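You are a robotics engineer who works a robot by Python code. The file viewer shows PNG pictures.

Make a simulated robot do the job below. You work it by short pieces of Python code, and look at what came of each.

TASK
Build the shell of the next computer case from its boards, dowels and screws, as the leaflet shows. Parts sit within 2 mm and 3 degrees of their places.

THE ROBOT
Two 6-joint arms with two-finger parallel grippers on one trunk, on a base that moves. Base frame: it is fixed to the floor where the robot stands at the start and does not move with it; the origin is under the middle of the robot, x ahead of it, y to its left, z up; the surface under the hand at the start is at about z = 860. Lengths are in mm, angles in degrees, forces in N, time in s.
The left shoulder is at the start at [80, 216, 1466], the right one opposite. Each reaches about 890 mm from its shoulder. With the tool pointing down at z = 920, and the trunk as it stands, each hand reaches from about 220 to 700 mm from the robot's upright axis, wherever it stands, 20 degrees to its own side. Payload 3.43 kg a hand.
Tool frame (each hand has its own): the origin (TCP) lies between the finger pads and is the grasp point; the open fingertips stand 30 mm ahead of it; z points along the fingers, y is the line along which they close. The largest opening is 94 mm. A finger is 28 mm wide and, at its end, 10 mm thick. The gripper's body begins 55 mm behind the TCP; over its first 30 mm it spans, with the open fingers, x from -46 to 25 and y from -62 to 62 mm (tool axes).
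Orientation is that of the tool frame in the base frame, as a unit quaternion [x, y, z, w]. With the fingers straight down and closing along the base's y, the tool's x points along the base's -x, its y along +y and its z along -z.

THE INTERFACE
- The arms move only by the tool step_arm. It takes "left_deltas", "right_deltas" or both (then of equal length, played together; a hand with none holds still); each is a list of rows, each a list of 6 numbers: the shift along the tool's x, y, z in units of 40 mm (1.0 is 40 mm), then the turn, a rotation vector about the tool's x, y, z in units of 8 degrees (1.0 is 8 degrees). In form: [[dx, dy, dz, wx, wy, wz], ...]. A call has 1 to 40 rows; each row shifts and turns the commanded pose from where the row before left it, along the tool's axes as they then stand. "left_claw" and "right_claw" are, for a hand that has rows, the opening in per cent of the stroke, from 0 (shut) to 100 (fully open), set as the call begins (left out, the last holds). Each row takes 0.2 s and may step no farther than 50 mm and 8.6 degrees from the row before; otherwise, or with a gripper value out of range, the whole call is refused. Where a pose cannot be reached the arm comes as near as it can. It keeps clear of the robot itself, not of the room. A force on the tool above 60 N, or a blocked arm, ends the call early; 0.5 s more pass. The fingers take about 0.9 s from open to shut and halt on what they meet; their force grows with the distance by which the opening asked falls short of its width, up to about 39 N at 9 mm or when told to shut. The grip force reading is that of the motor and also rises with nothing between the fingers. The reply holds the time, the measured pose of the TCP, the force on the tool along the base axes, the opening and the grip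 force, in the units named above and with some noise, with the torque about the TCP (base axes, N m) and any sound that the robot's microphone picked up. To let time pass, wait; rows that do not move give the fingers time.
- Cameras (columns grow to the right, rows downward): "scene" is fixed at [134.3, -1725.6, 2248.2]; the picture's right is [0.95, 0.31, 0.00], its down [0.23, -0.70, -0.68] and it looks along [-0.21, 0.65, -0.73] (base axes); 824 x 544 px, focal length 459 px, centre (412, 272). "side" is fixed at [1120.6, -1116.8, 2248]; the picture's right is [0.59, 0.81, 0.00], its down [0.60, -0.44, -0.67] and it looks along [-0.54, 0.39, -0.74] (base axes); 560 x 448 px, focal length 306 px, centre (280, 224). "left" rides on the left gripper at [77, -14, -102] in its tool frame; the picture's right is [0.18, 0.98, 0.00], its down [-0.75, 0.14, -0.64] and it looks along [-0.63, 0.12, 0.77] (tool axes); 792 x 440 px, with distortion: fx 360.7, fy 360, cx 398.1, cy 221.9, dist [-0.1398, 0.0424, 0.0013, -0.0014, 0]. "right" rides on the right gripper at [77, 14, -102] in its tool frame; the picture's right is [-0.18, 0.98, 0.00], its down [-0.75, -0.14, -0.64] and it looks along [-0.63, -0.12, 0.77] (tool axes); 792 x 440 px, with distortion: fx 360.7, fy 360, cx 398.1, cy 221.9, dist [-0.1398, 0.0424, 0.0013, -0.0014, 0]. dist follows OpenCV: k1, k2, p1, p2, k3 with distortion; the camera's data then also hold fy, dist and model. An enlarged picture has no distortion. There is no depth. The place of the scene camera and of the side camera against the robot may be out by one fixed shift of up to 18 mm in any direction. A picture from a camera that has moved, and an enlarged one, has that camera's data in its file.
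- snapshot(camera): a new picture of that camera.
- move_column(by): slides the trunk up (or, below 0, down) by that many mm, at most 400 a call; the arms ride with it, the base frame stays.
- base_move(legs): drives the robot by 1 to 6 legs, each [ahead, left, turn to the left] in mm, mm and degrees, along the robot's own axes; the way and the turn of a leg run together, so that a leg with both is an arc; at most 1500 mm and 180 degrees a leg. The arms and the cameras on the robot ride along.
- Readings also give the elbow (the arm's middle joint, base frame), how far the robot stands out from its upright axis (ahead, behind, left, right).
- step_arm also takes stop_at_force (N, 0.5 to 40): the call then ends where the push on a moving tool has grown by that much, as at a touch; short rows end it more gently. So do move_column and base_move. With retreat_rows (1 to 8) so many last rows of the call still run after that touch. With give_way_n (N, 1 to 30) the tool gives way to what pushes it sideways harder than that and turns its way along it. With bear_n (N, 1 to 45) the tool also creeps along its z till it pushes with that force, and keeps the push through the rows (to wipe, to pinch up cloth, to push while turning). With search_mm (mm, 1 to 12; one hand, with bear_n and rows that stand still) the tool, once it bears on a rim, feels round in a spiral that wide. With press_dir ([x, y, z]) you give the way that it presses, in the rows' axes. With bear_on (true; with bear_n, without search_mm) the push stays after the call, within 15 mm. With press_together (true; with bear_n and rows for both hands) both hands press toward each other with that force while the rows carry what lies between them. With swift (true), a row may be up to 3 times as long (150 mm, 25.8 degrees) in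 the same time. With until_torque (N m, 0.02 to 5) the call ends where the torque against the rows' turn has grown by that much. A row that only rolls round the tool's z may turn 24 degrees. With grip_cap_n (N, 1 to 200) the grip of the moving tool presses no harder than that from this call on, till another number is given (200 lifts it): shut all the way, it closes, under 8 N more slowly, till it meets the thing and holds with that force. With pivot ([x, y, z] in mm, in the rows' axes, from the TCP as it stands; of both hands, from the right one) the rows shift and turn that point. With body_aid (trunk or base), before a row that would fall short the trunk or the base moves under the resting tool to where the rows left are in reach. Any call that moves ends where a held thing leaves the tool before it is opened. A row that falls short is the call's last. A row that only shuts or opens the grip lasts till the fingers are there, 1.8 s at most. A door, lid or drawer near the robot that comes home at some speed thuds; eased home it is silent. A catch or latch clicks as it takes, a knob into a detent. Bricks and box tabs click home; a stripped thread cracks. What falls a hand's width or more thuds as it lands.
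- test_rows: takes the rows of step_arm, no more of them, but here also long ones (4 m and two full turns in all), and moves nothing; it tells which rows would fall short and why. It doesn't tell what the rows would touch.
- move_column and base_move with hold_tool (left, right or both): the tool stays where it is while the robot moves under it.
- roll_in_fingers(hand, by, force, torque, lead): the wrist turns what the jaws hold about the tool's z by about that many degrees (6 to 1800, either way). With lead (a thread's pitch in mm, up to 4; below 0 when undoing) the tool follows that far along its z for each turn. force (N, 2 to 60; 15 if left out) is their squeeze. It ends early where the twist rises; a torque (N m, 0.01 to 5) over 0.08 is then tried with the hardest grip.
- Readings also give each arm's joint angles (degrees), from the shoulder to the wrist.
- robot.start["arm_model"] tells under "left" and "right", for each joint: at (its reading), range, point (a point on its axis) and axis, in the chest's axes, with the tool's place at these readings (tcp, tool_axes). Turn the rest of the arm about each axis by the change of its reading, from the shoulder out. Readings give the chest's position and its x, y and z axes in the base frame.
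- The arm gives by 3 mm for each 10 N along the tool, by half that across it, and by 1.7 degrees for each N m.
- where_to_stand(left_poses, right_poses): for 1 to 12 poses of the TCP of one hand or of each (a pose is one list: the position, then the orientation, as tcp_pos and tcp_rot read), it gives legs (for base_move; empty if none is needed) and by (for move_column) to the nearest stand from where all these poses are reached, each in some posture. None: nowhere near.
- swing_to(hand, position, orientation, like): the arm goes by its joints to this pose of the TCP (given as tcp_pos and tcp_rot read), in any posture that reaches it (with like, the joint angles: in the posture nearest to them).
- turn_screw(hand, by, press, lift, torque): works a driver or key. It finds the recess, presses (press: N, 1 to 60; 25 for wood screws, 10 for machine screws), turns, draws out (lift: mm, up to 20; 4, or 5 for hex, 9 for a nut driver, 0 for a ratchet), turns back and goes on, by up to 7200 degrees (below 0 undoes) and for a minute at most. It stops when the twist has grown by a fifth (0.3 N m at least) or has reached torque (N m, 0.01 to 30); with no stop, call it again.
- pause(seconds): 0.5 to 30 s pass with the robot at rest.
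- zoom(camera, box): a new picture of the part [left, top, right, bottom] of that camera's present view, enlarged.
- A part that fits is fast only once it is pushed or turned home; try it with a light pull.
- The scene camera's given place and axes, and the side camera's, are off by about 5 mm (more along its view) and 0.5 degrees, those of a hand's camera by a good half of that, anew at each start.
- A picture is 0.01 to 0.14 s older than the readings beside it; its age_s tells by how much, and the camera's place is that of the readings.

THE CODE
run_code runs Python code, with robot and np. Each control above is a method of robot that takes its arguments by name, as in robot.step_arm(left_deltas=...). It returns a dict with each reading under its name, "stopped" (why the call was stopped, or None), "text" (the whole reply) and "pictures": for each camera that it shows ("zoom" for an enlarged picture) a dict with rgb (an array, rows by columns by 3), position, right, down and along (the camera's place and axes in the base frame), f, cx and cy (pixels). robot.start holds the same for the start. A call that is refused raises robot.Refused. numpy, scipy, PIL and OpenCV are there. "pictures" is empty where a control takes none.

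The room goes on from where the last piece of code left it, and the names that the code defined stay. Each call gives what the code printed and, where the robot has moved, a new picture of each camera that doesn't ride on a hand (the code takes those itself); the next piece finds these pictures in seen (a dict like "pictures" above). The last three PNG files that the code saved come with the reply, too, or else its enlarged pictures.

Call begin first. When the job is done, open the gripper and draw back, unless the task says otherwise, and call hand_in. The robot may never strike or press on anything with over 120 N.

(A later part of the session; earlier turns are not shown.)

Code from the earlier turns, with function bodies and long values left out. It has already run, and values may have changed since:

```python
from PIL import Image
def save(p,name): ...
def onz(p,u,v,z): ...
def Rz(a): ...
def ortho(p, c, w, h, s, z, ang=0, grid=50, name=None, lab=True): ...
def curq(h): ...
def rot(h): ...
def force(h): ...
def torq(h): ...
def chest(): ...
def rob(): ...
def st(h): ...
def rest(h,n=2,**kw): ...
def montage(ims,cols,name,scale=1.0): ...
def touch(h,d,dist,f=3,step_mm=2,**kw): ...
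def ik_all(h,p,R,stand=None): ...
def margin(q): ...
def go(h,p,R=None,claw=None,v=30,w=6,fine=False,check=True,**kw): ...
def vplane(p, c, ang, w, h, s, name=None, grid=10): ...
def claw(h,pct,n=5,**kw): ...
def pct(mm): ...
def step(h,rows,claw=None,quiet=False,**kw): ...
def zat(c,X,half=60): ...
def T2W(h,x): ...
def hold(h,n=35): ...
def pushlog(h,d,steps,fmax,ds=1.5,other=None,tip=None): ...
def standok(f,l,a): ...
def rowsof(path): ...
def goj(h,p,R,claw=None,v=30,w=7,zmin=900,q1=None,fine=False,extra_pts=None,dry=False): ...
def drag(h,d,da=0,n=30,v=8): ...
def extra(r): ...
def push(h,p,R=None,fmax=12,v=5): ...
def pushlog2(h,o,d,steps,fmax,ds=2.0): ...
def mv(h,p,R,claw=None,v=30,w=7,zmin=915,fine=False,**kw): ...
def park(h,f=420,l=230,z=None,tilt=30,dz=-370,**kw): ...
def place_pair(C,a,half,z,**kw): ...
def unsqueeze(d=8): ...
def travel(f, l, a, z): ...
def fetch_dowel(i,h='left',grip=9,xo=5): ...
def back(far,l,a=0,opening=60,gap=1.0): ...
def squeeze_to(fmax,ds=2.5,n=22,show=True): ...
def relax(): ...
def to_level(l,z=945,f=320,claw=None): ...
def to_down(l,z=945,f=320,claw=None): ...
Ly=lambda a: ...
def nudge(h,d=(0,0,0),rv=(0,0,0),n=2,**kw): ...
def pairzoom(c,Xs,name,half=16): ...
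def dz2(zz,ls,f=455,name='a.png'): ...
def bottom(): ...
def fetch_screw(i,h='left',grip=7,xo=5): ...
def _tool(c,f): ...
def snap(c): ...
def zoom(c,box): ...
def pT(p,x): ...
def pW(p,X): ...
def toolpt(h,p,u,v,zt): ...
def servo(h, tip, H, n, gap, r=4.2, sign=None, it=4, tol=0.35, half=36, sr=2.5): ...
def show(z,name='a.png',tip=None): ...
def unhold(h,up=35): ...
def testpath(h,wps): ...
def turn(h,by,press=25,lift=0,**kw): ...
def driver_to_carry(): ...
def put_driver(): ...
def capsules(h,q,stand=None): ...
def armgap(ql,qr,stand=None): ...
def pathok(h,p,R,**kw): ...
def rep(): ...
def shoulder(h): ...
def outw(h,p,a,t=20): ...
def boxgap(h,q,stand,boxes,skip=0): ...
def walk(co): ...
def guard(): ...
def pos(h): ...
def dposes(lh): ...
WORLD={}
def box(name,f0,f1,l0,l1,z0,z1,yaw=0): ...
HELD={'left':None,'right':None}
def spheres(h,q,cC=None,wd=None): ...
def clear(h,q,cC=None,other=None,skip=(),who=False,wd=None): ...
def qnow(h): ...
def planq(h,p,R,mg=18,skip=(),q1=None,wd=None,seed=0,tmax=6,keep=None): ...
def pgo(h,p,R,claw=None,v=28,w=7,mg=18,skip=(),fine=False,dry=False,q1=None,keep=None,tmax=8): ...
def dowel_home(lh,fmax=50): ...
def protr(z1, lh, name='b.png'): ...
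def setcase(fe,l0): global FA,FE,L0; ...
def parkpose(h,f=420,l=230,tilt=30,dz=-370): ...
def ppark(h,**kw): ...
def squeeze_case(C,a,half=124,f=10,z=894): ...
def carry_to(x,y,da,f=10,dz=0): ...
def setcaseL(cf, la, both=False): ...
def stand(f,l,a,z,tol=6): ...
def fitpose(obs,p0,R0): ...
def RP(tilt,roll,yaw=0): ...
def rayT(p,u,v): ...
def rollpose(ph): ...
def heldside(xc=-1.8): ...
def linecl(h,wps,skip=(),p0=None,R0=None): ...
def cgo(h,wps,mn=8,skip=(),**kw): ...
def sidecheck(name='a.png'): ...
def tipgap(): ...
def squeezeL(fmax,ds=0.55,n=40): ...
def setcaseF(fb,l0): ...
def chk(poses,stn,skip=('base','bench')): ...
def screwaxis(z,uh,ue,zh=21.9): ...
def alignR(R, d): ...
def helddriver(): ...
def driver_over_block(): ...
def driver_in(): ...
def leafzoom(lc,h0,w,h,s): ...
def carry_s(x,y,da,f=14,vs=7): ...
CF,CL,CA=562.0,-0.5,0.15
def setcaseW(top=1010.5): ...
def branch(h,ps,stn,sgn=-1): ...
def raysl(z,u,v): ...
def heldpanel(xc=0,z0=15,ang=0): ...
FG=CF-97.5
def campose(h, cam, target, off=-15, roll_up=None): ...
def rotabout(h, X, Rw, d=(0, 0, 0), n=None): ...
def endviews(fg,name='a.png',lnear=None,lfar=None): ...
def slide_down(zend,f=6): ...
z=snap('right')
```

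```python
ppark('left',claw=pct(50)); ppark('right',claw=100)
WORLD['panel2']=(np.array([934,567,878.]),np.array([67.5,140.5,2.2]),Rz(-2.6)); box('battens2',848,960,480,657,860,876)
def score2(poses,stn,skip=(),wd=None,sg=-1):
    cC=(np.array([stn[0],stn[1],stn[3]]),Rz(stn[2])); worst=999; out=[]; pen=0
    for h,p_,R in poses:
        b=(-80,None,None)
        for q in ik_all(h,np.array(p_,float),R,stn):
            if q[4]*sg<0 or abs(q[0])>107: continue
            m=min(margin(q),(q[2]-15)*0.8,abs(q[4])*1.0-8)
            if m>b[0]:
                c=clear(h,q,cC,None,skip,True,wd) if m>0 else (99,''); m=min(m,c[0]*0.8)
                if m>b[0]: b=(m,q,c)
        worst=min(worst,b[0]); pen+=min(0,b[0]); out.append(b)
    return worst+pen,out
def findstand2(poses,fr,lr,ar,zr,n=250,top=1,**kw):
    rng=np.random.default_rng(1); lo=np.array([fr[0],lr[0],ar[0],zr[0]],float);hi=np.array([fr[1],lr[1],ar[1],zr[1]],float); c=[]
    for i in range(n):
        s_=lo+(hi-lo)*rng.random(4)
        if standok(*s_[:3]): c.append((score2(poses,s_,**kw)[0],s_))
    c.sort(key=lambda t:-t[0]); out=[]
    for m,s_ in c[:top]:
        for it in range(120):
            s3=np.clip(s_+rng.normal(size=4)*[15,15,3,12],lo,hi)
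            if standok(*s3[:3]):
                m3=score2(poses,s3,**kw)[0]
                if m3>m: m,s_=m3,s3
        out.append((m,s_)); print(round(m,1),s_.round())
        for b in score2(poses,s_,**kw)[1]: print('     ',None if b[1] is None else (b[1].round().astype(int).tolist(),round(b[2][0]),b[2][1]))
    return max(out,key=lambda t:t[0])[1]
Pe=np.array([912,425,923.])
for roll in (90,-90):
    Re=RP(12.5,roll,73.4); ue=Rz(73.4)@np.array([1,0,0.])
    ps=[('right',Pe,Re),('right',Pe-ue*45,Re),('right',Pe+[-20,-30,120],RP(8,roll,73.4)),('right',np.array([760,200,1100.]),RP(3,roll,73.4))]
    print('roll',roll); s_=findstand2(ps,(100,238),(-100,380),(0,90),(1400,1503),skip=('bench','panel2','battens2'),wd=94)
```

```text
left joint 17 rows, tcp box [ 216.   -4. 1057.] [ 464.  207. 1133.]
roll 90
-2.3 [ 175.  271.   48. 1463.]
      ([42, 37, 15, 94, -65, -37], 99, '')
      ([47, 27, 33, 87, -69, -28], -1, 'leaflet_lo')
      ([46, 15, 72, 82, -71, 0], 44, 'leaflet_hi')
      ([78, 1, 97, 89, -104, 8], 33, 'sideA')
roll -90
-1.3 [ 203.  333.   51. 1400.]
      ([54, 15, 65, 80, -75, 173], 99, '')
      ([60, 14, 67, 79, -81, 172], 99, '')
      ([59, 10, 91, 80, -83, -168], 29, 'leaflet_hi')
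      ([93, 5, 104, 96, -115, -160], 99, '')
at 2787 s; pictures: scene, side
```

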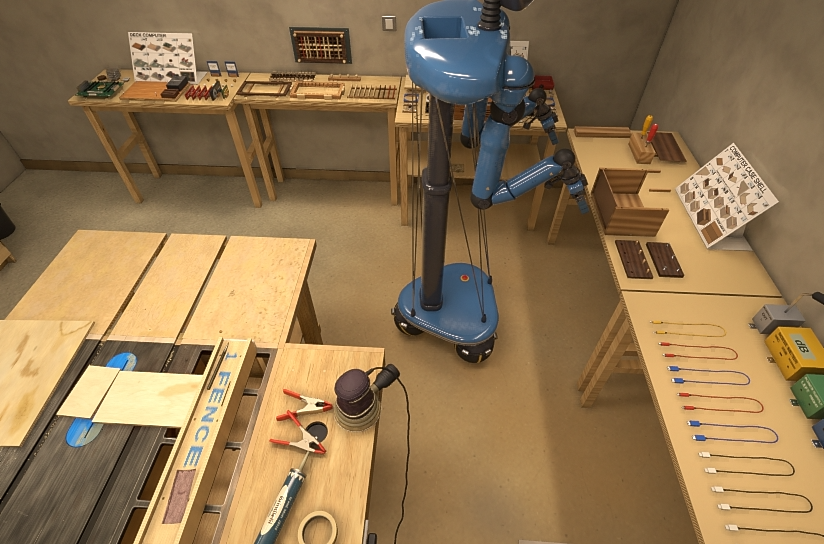

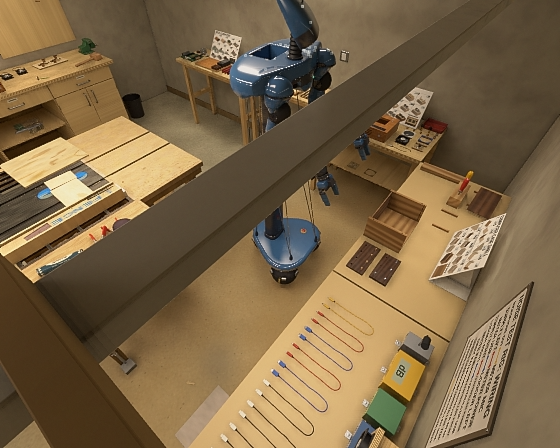

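```python
for k_ in ['leaflet_lo','leaflet_mid','leaflet_hi','leaflet_top']: del WORLD[k_]
Rlf=Ly(26); WORLD['leaflet']=(np.array([866,-12,860.])+Rlf@np.array([90,0,160.]),np.array([90,216,175.]),Rlf)
Re=RP(12.5,90,73.4)
ps=[('right',Pe,Re),('right',Pe-ue*30,Re),('right',Pe+[-10,-20,120],RP(8,90,73.4)),('right',np.array([850,260,1100.]),RP(3,90,73.4))]
sE=findstand2(ps,(100,238),(-100,380),(0,90),(1400,1503),skip=('bench','panel2','battens2'),wd=94)
# handover: panel level at z=1100
for lc in (420,):
    ph=[('right',np.array([620,lc-155,1100.]),RP(0,90,76)),('right',np.array([610,lc-210,1100.]),RP(0,90,76)),('left',np.array([585,lc,1100.]),RP(0,90,0)),('left',np.array([520,lc,1100.]),RP(0,90,0))]
    sH=findstand2(ph,(-150,150),(0,380),(-30,60),(1450,1503),wd=60)
```

```text
3.2 [ 130.  330.   40. 1400.]
      ([38, 41, 21, 87, -68, -26], 10, 'battens1')
      ([41, 36, 31, 84, -71, -21], 4, 'battens1')
      ([40, 27, 66, 81, -74, 5], 42, 'sideA')
      ([58, 22, 81, 87, -92, 12], 6, 'sideA')
19.3 [   5.  380.  -17. 1450.]
      ([-9, 38, 42, 91, -85, -10], 35, 'sideA')
      ([-3, 39, 41, 90, -90, -10], 24, 'sideA')
      ([-14, -13, 111, -76, -32, -16], 43, 'body')
      ([-23, -21, 118, -82, -40, -10], 58, 'body')
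at 2787 s; pictures: none, as the robot has not moved
```

```python
z=zoom('side',[430,160,510,224]); ortho(z,[880,400],560,330,2,876,name='a.png')
del WORLD['battens1']; box('bat1a',748,858,172,184,860,876.5); box('bat1b',748,858,337,349,860,876.5)
ps=[('right',Pe,Re),('right',Pe-ue*30+[0,0,3],Re),('right',Pe+[-10,-20,120],RP(8,90,73.4)),('right',np.array([850,300,1110.]),RP(3,90,73.4))]
sE=findstand2(ps,(100,238),(100,380),(0,90),(1400,1503),skip=('bench','panel2','battens2','bat1b'),wd=94)
```

```text
9.3 [ 238.  100.   63. 1479.]
      ([41, 20, 41, 98, -50, -27], 12, 'leaflet')
      ([44, 15, 50, 93, -53, -22], 12, 'sideA')
      ([44, 8, 79, 82, -54, 2], 39, 'sideA')
      ([58, -5, 102, 84, -69, 9], 43, 'pfront')
at 2787 s; pictures: a.png
```

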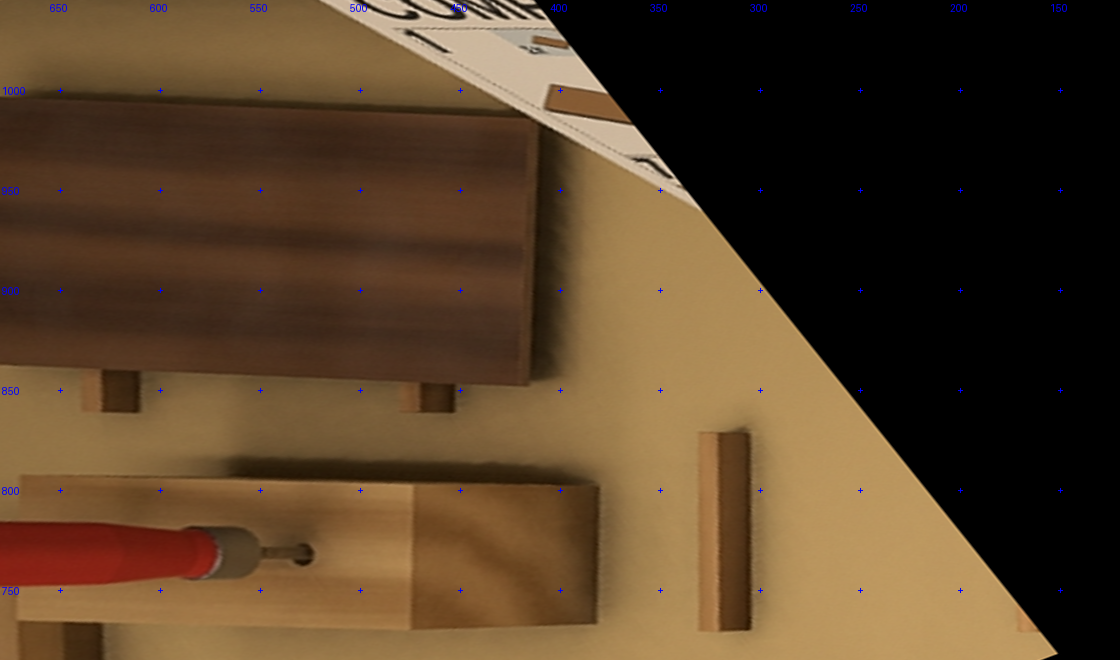

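```python
box('bat1a',748,850,172,184,860,876.5); box('bat1b',748,850,337,349,860,876.5); box('battens2',848,952,480,657,860,876)
travel(233,110,62,1482)
ye=72; ue=Rz(ye)@np.array([1,0,0.]); Re=RP(12.5,90,ye); Pe=np.array([916,424,923.])
pgo('right',Pe-ue*42+[0,0,30],Re,claw=100,v=20,mg=14); print(linecl('right',[(Pe-ue*40+[0,0,5],Re),(Pe,Re)],skip=('bench','panel2')))
go('right',Pe-ue*40+[0,0,6],Re,v=6,fine=0.8); rest('right',1)
pr=snap('right'); save(pr,'a.png'); z=zoom('right',[150,0,510,200]); save(z,'b.png'); print(st('right'))
```

```text
drive None  [-177.9  106.7   61.9]
drive None  [236.6 108.1  62.7]
col None  1484.6
  right via1 26 rows, tcp box [628. 371. 953.] [ 903.  468. 1149.]
[(10, 'sideA', 48), (12, 'leaflet', 37)]
right p=[904.3 387.3 930.4] z=[ 0.304  0.927 -0.218] y=[0.074 0.205 0.976] F=[ 0.1  0.2 -0.1] T=[-0.04 -0.05 -0.01] w=93.9 g=0.2 J=[ 45.  13.  53.  92. -52. -20.]
at 2806 s; pictures: scene, side, a.png, b.png
```

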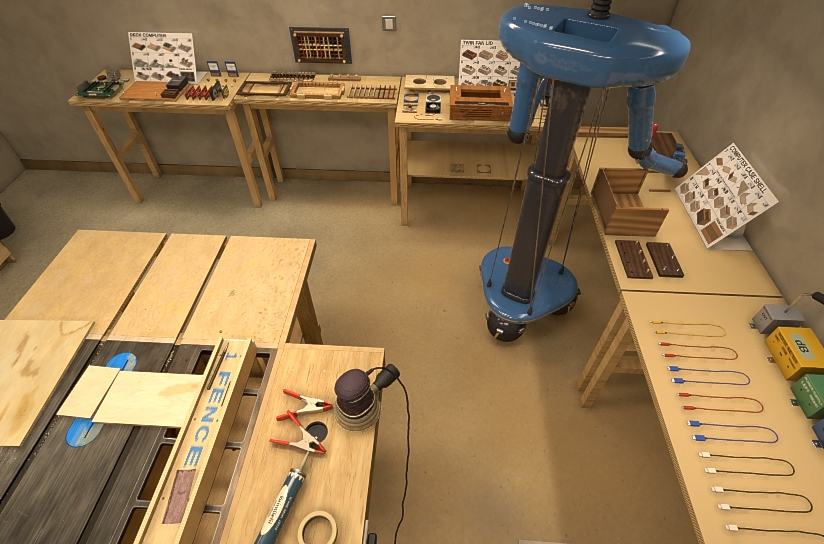

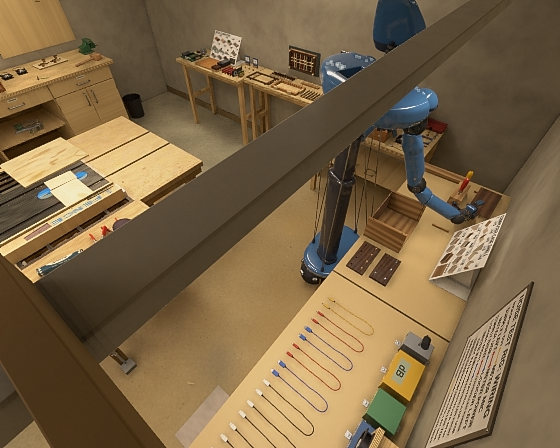

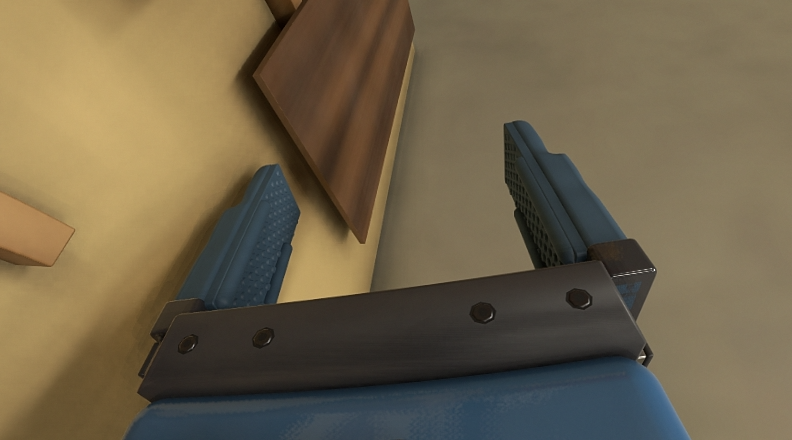

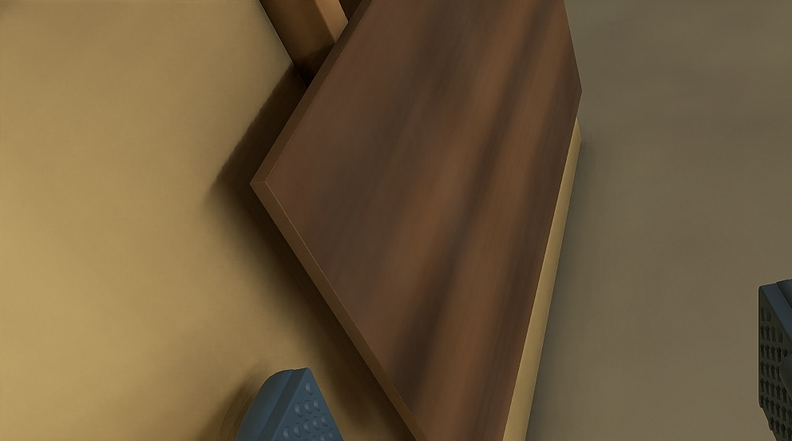

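```python
z2=zoom('right',[290,170,434,250])
obs=[(z,(0,0,4),(265,181)),(z,(0,0,0),(250,183)),(z,(134.5,281,4),(582,92)),(pr,(134.5,0,4),(364.5,242.5))]
for zz in (878.5,880,881.5):
    A=onz(z,265,181,zz); B=onz(pr,364.5,242.5,zz); Cc=onz(z,582,92,zz); print(zz,A.round(1),B.round(1),Cc.round(1),np.linalg.norm(A-B).round(1),np.linalg.norm(B-Cc).round(1))
save(z2,'a.png')
for x_ in (14,-14): print(x_,pT(z,[x_,-47,30]).round(1),T2W('right',[x_,-47,30]).round(1))
```

```text
878.5 [865.9 429.1 878.5] [998.7 422.3 878.5] [1014.2  702.6  878.5] 133.0 280.7
880 [864.8 427.3 880. ] [995.4 420.6 880. ] [1010.7  696.3  880. ] 130.8 276.1
881.5 [863.7 425.5 881.5] [992.1 418.9 881.5] [1007.1  690.   881.5] 128.7 271.5
14 [896.1 409.3 878.8] [896.7 409.8 878.1]
-14 [922.7 400.5 878.6] [923.3 401.1 877.9]
at 2806 s; pictures: a.png
```

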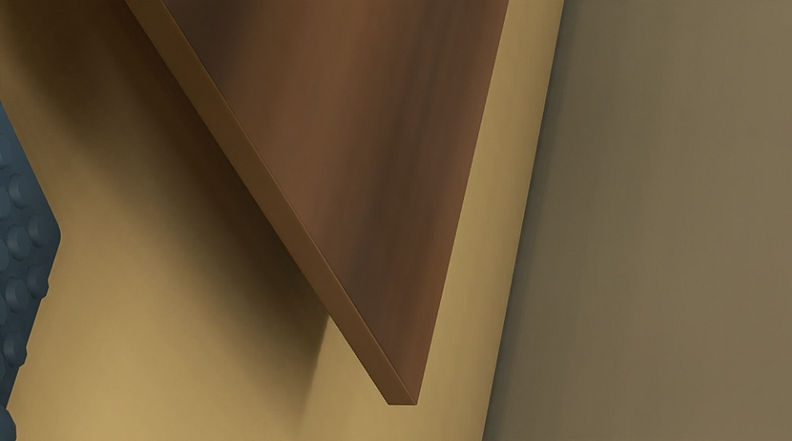

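```python
ye=74; ue=Rz(ye)@np.array([1,0,0.]); Re=RP(12.5,90,ye); ne=Rz(87.1)@np.array([1,0,0.]); E0=np.array([866,429.3,0])
def depth(x_=14): return (T2W('right',[x_,-47,30])-E0)@ne
print(linecl('right',[(np.array([911,398,927.]),Re),(np.array([918,426,923.]),Re)],skip=('bench','panel2')))
go('right',[911,398,927],Re,v=4); print(depth())
r=touch('right',[0,0,-1],8,f=2,step_mm=0.4); rest('right',2); print(st('right'))
nudge('right',[0,0,1.5],n=3); print(st('right'),depth())
for k_ in range(3):
    d_=(18-depth())/(ue@ne)
    if d_<1.2: break
    r=touch('right',ue,d_,f=5,step_mm=1.5); rest('right',2); print(st('right'),round(depth(),1),T2W('right',[14,-47,30]).round(1))
    if r['stopped']: nudge('right',[0,0,0.7],n=2)
z=zoom('right',[170,60,440,260]); save(z,'a.png')
```

```text
[(5, 'leaflet', 43), (4, 'leaflet', 34)]
-7.273489704015205
  >> stopped in row 12 (right hand): touch
right p=[912. 398. 922.] z=[ 0.269  0.939 -0.216] y=[0.057 0.209 0.976] F=[0.6 0.3 0.7] T=[ 0.    0.01 -0.04] w=93.6 g=0.1 J=[ 44.  18.  43.  95. -54. -26.]
right p=[913.1 398.4 922.8] z=[ 0.269  0.939 -0.216] y=[0.057 0.209 0.976] F=[ 0.4 -0.2 -1. ] T=[-0.01  0.02 -0.02] w=93.8 g=0.1 J=[ 44.  18.  44.  95. -54. -25.] -6.694644129272126
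right p=[919.7 423.4 923.5] z=[ 0.269  0.939 -0.216] y=[0.057 0.209 0.976] F=[ 0.3 -0.5  0.2] T=[0.   0.04 0.  ] w=93.8 g=0.3 J=[ 42.  23.  37.  98. -52. -30.] 18.5 [911.7 445.5 871.1]
at 2816 s; pictures: scene, side, a.png
```

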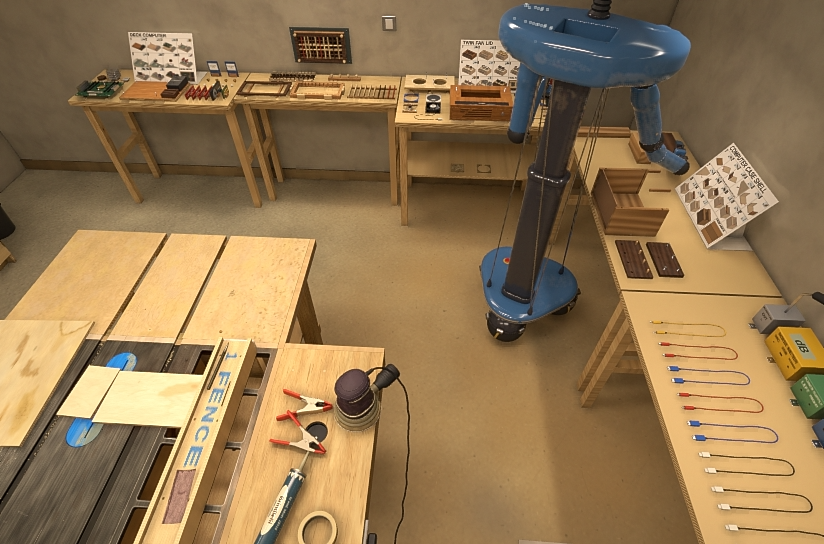

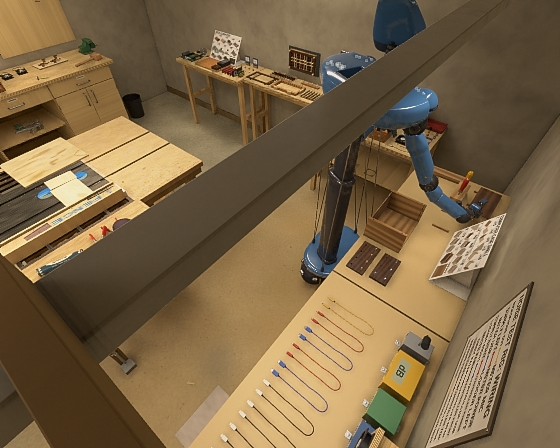

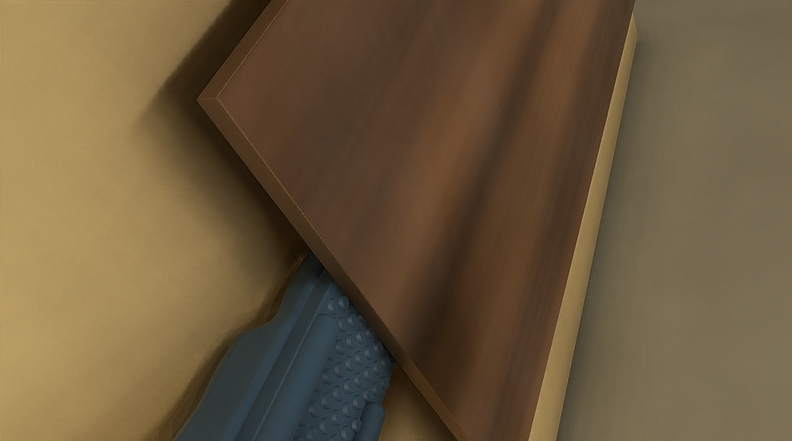

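```python
import inspect
print(list(WORLD.keys()))
st('right'); st('left')
```

```text
['bench', 'wall', 'block', 'yellow', 'panel2', 'trays', 'rails', 'ltable', 'ltable2', 'boxes', 'base', 'sideA', 'sideB', 'red', 'pfront', 'battens2', 'leaflet', 'bat1a', 'bat1b']
at 2816 s; pictures: none, as the robot has not moved
```

```python
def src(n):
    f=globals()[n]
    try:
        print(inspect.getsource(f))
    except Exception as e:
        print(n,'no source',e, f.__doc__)
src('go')
print(st('right')); print(st('left'))
print(pos('right'),pos('left'),rob(),chest())
print(HELD)
for k,v in WORLD.items(): print(k,v)
```

```text
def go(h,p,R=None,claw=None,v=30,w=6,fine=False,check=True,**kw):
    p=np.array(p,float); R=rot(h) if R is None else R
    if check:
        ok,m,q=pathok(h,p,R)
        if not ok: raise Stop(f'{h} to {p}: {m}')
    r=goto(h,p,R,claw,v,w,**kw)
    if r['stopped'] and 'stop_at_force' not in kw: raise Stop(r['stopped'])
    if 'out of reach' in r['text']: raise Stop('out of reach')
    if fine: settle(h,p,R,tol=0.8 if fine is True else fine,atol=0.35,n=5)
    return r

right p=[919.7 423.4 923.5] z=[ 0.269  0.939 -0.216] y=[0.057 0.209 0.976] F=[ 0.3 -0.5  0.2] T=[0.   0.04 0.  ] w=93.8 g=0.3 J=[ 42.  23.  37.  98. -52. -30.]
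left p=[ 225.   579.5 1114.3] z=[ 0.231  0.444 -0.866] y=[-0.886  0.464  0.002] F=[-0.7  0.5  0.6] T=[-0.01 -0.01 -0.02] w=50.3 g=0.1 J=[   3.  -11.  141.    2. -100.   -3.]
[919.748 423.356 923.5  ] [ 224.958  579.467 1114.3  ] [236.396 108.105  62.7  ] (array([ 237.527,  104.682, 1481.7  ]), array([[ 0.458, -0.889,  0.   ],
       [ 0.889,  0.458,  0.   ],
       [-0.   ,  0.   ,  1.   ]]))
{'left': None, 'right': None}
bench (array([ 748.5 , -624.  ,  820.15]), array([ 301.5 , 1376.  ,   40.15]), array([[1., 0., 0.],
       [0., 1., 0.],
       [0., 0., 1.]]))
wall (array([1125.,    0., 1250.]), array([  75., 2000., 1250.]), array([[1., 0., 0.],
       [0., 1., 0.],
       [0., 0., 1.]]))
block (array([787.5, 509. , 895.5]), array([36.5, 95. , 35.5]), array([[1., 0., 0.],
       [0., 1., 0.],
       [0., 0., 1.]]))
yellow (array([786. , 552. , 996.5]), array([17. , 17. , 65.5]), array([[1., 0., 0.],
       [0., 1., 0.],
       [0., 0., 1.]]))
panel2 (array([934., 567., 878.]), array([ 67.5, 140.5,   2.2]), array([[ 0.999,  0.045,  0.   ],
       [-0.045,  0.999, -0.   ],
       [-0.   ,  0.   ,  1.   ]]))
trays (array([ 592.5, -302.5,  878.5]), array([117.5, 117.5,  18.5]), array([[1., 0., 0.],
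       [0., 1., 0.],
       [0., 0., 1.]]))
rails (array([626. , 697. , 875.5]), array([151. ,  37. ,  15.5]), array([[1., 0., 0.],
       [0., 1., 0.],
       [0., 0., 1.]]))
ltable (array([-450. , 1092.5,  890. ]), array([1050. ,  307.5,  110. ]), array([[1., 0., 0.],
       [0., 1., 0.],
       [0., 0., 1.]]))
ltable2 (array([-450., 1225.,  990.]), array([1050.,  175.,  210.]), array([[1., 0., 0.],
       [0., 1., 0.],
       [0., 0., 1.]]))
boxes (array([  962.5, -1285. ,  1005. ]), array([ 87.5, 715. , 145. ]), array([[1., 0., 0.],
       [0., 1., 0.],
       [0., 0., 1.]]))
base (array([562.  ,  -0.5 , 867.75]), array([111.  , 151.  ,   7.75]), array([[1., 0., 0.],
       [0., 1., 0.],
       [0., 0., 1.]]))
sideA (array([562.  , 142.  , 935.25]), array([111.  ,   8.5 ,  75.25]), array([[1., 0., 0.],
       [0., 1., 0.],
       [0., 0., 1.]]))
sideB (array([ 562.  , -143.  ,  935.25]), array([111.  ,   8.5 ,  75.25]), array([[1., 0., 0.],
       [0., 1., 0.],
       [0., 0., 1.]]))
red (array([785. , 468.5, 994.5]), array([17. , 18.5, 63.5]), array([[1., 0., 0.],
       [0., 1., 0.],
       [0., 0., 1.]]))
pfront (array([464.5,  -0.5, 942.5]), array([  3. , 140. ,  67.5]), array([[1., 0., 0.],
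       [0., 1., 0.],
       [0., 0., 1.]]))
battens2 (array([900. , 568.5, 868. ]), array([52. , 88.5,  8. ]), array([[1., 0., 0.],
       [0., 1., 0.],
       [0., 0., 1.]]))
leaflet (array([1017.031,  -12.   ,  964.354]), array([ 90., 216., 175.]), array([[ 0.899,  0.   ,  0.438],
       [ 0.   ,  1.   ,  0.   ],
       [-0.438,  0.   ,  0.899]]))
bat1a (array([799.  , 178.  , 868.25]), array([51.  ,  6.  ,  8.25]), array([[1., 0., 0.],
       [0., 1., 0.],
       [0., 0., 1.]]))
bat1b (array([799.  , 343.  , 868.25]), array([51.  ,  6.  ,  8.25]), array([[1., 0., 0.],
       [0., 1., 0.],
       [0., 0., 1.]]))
at 2816 s; pictures: none, as the robot has not moved
```

```python
p=snap('right'); save(p,'a.png')
z=zat('side',[930,430,900],70); save(z,'b.png')
```

```text
Traceback (most recent call last):
  File "code256", line 2, in <module>
    z=zat('side',[930,430,900],70); save(z,'b.png')
  File "code47", line 10, in zat
    return zoom(c,[u-hw,v-half,u+hw,v+half])
  File "code105", line 13, in zoom
    p=_zoom0(c,box)
  File "code13", line 13, in zoom
    def zoom(c,box): return cvt(robot.zoom(camera=c,box=[int(round(b)) for b in box])['pictures']['zoom'])
                                ~~~~~~~~~~^^^^^^^^^^^^^^^^^^^^^^^^^^^^^^^^^^^^^^^^^^^
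Refused: 608 is not a number from 0 to 560
at 2816 s; pictures: a.png
```

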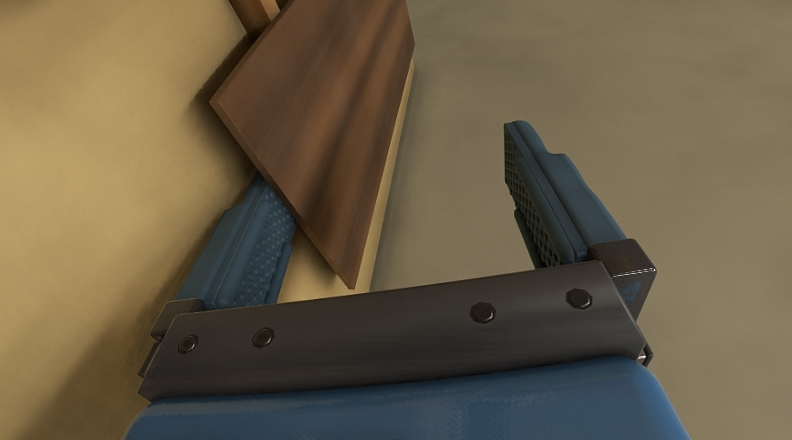

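```python
h='right'
ims=[]
for k,w in enumerate([86,78,68,58,48,38,30,22,15,9]):
    dz=0.65
    row=list(rot(h).T@np.array([0,0,dz])/40)+[0,0,0]
    r=step(h,[[float(x) for x in row]]+[[0]*6],pct(w))
    if k in (2,5,9):
        print(st(h)); ims.append(Image.fromarray(np.asarray(snap(h)['rgb']).astype(np.uint8)))
    if r['stopped']: break
montage(ims,2,'a.png')
```

```text
right p=[919.3 424.  925.3] z=[ 0.269  0.938 -0.219] y=[0.058 0.211 0.976] F=[ 0.8 -0.  -0.3] T=[-0.04 -0.01 -0.01] w=68.0 g=0.3 J=[ 41.  22.  38.  98. -52. -28.]
right p=[919.3 425.  925.8] z=[ 0.268  0.938 -0.221] y=[0.061 0.212 0.975] F=[ 0.1 -0.7 -0.5] T=[-0.06 -0.02  0.02] w=38.3 g=0.0 J=[ 41.  21.  40.  97. -51. -27.]
right p=[918.8 423.3 928.5] z=[ 0.269  0.939 -0.214] y=[0.059 0.205 0.977] F=[ 0.1 -0.1  0.1] T=[ 0.02 -0.04  0.01] w=9.3 g=0.1 J=[ 41.  21.  40.  97. -52. -27.]
at 2826 s; pictures: scene, side, a.png
```

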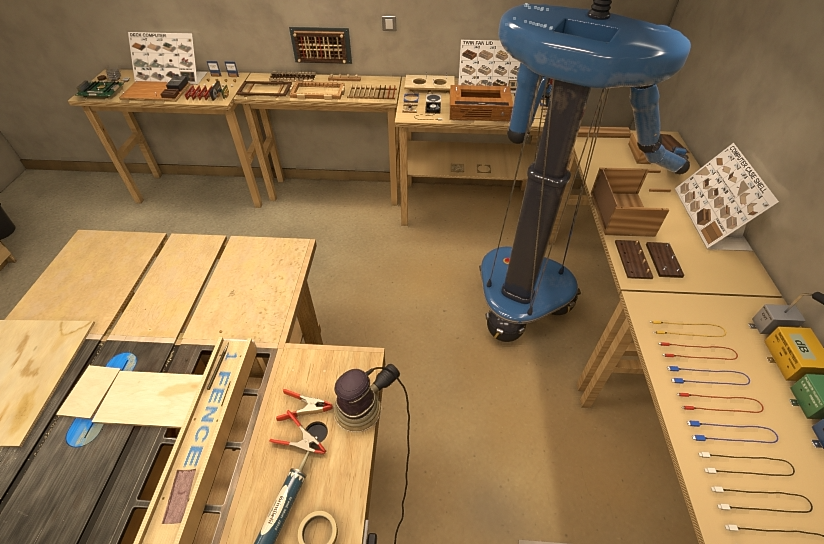

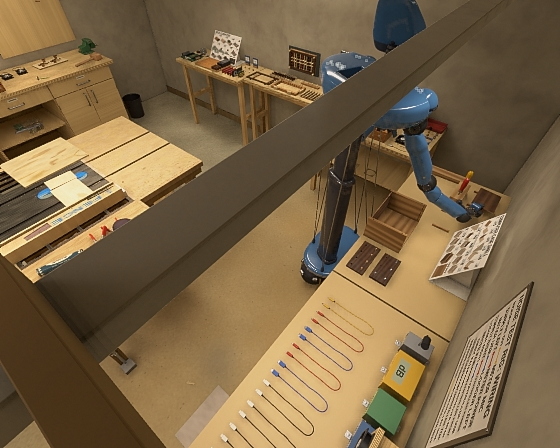

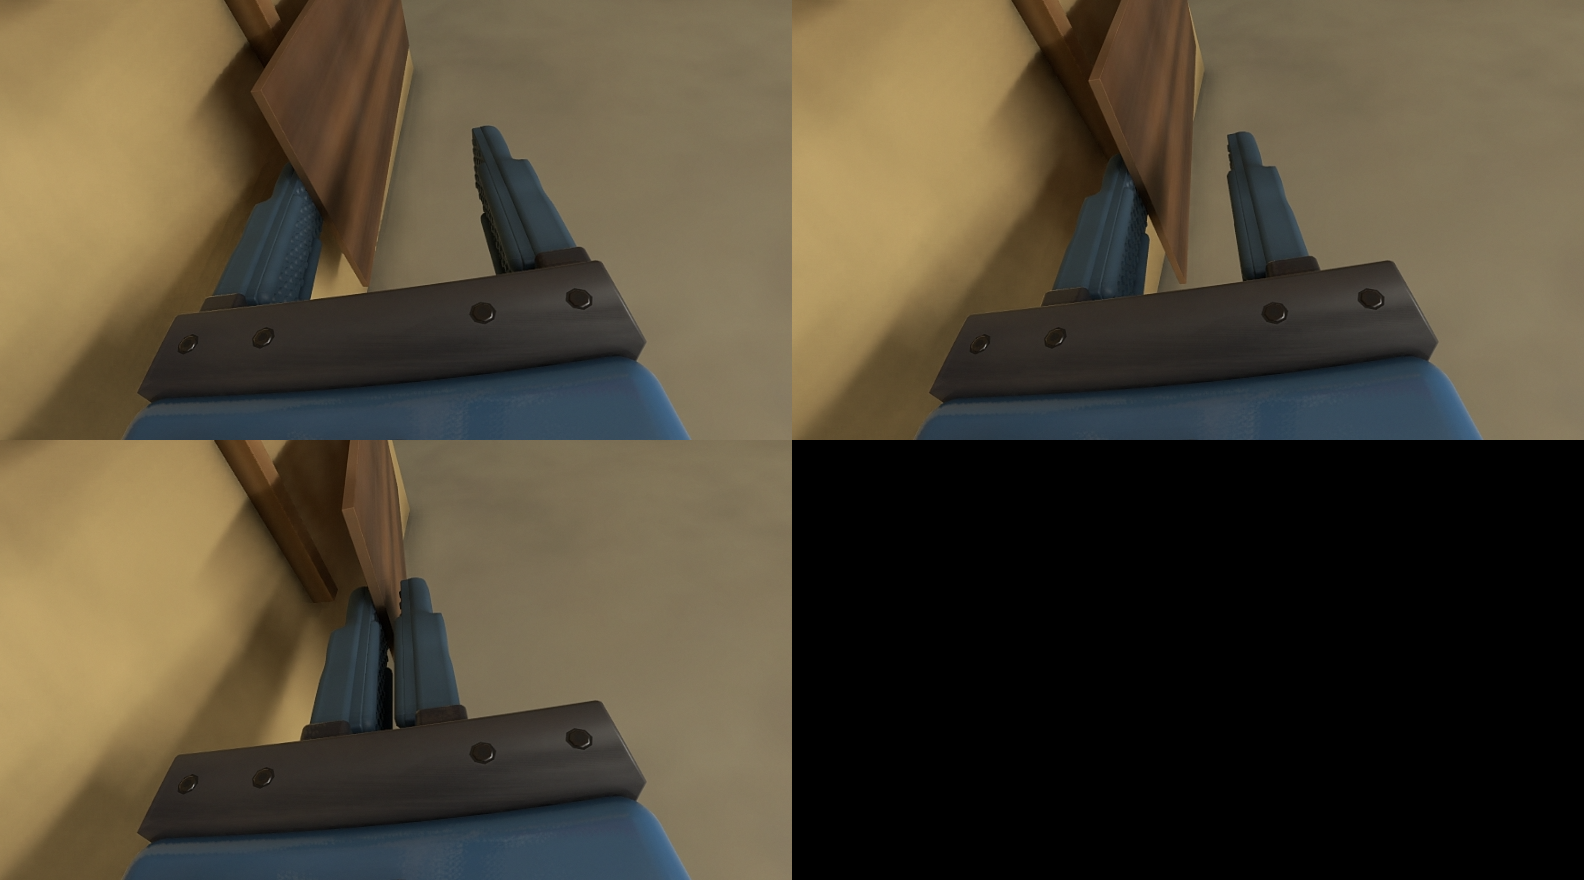

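```python
claw(h,0,6); print(st(h))
p=snap(h)
z=zat(h,T2W(h,[20,0,25]),110); save(z,'b.png')
# panel's near corner in tool frame
print(toolpt(h,p,347,68,0) )
save(p,'a.png')
```

```text
right p=[918.8 423.4 929. ] z=[ 0.269  0.939 -0.216] y=[0.06  0.208 0.976] F=[-0.3  0.4  0.4] T=[-0.05 -0.01 -0.02] w=3.4 g=38.6 J=[ 41.  21.  40.  97. -52. -26.]
[53.442 -3.3   -0.   ]
at 2827 s; pictures: scene, side, b.png, a.png
```

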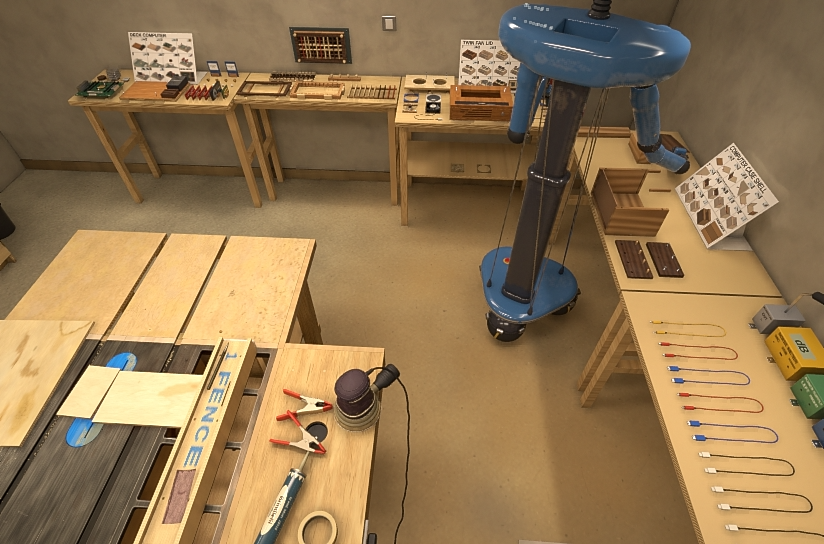

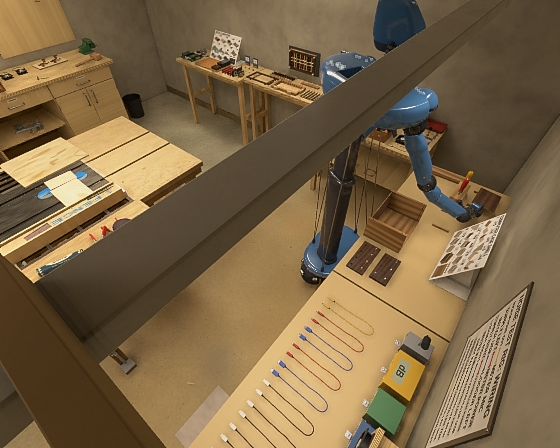

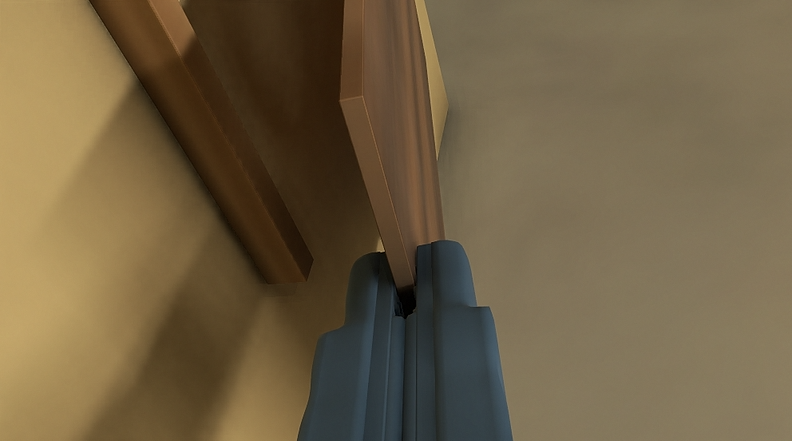

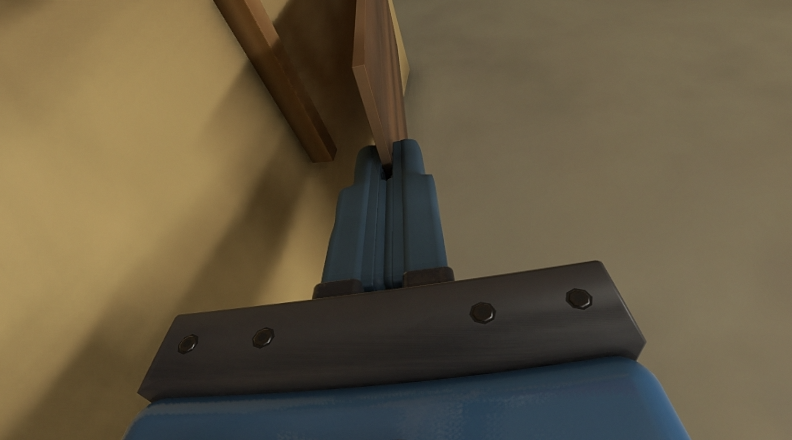

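```python
a_=np.array([0.227,0,0.974]); b_=np.array([0.974,0,-0.227]); e_=np.array([-11,0,11.4])
HELD['right']=[tuple(e_+a_*u+b_*v)+(6,) for u in np.linspace(4,277,15) for v in np.linspace(-63,63,7)]
WORLD.pop('panel2',None)
R_=rot(h); p_=pos(h)
print(linecl(h,[(p_+[0,0,15],R_),(p_+[0,0,60],R_),(p_+[-5,0,120],R_),([900,400,1120],RP(6,90,74)),([850,300,1120],RP(3,90,74))],skip=('battens2','bench')))
go(h,p_+[0,0,12],R_,v=2); rest(h,3); print(st(h))
save(snap(h),'a.png')
```

```text
[(9, 'leaflet', 42), (15, 'leaflet', 49), (34, 'leaflet', 62), (43, 'wall', 55), (40, 'yellow', 44)]
right p=[918.  423.3 941.6] z=[ 0.27   0.938 -0.219] y=[0.059 0.211 0.976] F=[ 0.5  0.8 -1.1] T=[-0.23  0.03  0.01] w=3.4 g=38.8 J=[ 41.  19.  47.  93. -51. -21.]
at 2830 s; pictures: scene, side, a.png
```

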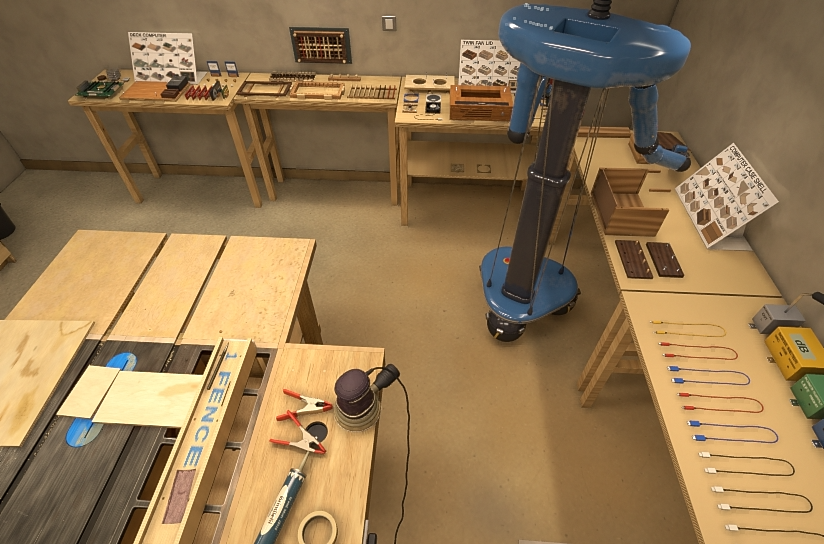

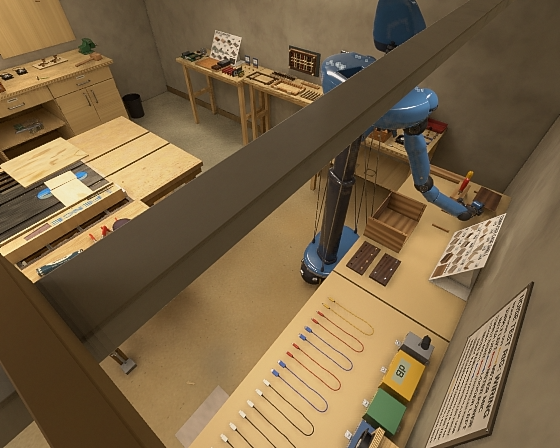

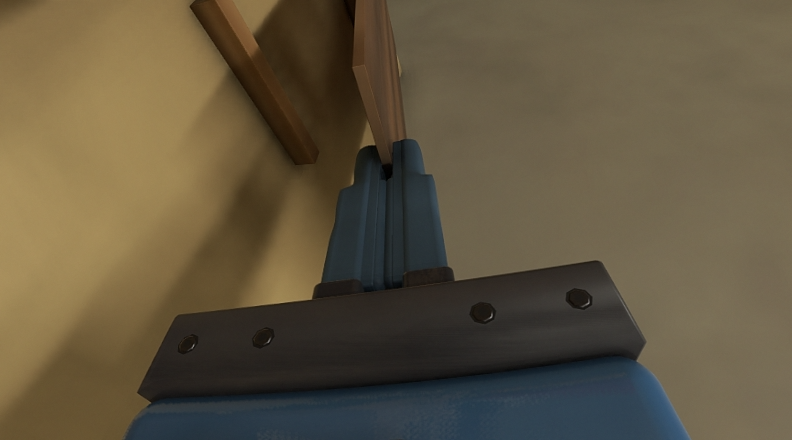

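```python
go(h,p_+[0,0,60],RP(8,90,74),v=6,w=1.5); go(h,p_+[-5,0,120],RP(4,90,74),v=8,w=1.5); print(st(h))
go(h,[900,400,1120],RP(2,90,74),v=10,w=2); print(st(h))
print(linecl(h,[([850,300,1120],RP(2,90,74))]))
go(h,[850,300,1120],RP(2,90,74),v=10,w=2); rest(h,2); print(st(h))
save(snap(h),'a.png')
```

```text
right p=[ 913.3  422.8 1046.5] z=[ 0.277  0.959 -0.065] y=[0.019 0.062 0.998] F=[-0.  -0.1 -1.3] T=[-0.2   0.06 -0.04] w=3.4 g=38.8 J=[ 42.  11.  72.  90. -53.  -6.]
right p=[ 901.7  401.1 1121.1] z=[ 0.274  0.961 -0.034] y=[0.012 0.032 0.999] F=[ 0.1  0.2 -2. ] T=[-0.18  0.04 -0.01] w=3.4 g=38.6 J=[ 44.   7.  90.  83. -56.  10.]
[(44, 'yellow', 44)]
right p=[ 849.1  296.3 1119.4] z=[ 0.274  0.961 -0.034] y=[0.012 0.032 0.999] F=[-0.4  0.5 -1.3] T=[-0.16  0.06  0.01] w=3.4 g=39.1 J=[ 59.  -4. 103.  85. -71.  10.]
at 2840 s; pictures: scene, side, a.png
```

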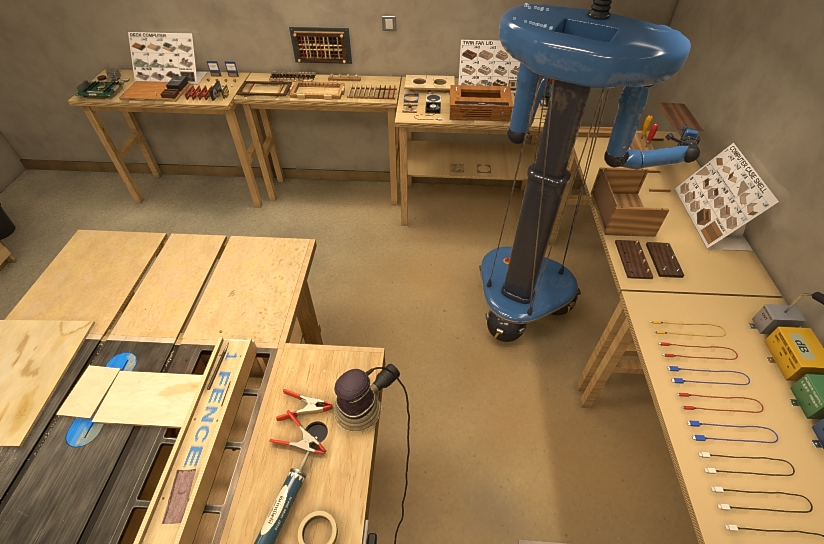

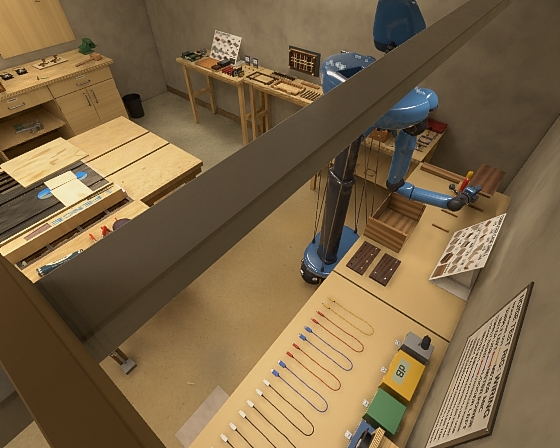

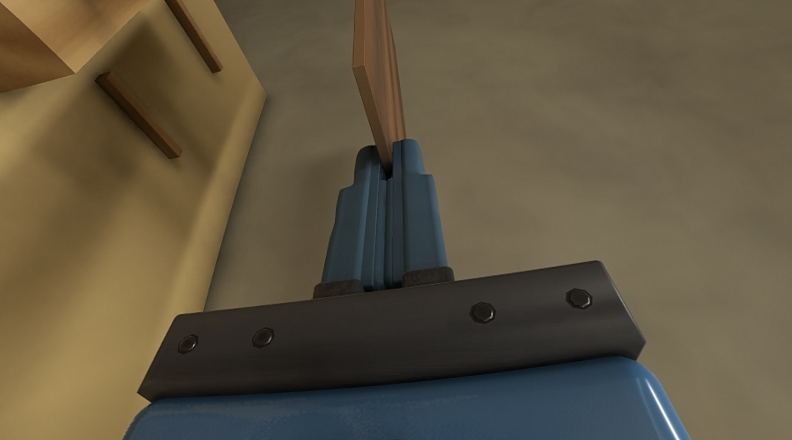

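```python
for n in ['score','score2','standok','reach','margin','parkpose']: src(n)
def trackq(h,p,R,stns,q0=None):
    q=curq(h) if q0 is None else q0; out=[]
    for s_ in stns:
        cC=(np.array([s_[0],s_[1],s_[3]]),Rz(s_[2]))
        qs=ik_all(h,np.array(p,float),R,cC) if 'cC' in inspect.signature(ik_all).parameters else None
        out.append(qs)
    return out
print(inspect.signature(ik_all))
```

```text
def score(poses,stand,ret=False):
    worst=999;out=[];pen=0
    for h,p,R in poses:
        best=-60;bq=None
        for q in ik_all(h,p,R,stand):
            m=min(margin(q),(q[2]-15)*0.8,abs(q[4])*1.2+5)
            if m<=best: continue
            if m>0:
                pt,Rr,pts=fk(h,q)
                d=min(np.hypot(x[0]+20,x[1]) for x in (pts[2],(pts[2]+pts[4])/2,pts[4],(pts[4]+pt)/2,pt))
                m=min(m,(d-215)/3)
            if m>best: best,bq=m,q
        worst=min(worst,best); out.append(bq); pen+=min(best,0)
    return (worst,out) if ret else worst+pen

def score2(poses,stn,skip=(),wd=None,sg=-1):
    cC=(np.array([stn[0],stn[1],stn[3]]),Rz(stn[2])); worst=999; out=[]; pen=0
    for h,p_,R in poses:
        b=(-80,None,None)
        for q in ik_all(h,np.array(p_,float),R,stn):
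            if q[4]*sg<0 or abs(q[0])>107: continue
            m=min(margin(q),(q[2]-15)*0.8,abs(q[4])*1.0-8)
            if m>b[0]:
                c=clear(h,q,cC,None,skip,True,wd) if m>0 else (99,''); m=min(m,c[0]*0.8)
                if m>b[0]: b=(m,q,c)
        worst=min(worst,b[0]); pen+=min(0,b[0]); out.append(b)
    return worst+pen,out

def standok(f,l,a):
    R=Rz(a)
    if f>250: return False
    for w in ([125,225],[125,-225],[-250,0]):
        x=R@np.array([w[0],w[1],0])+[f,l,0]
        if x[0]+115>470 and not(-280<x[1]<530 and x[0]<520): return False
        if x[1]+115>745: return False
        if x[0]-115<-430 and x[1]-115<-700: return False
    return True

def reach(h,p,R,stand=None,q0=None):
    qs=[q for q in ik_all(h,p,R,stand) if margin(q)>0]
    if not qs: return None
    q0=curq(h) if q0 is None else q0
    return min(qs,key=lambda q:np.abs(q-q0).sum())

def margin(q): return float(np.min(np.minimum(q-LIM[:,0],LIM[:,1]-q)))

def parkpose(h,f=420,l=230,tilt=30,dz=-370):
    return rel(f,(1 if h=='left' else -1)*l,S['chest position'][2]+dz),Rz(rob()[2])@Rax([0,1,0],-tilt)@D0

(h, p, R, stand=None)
at 2840 s; pictures: none, as the robot has not moved
```

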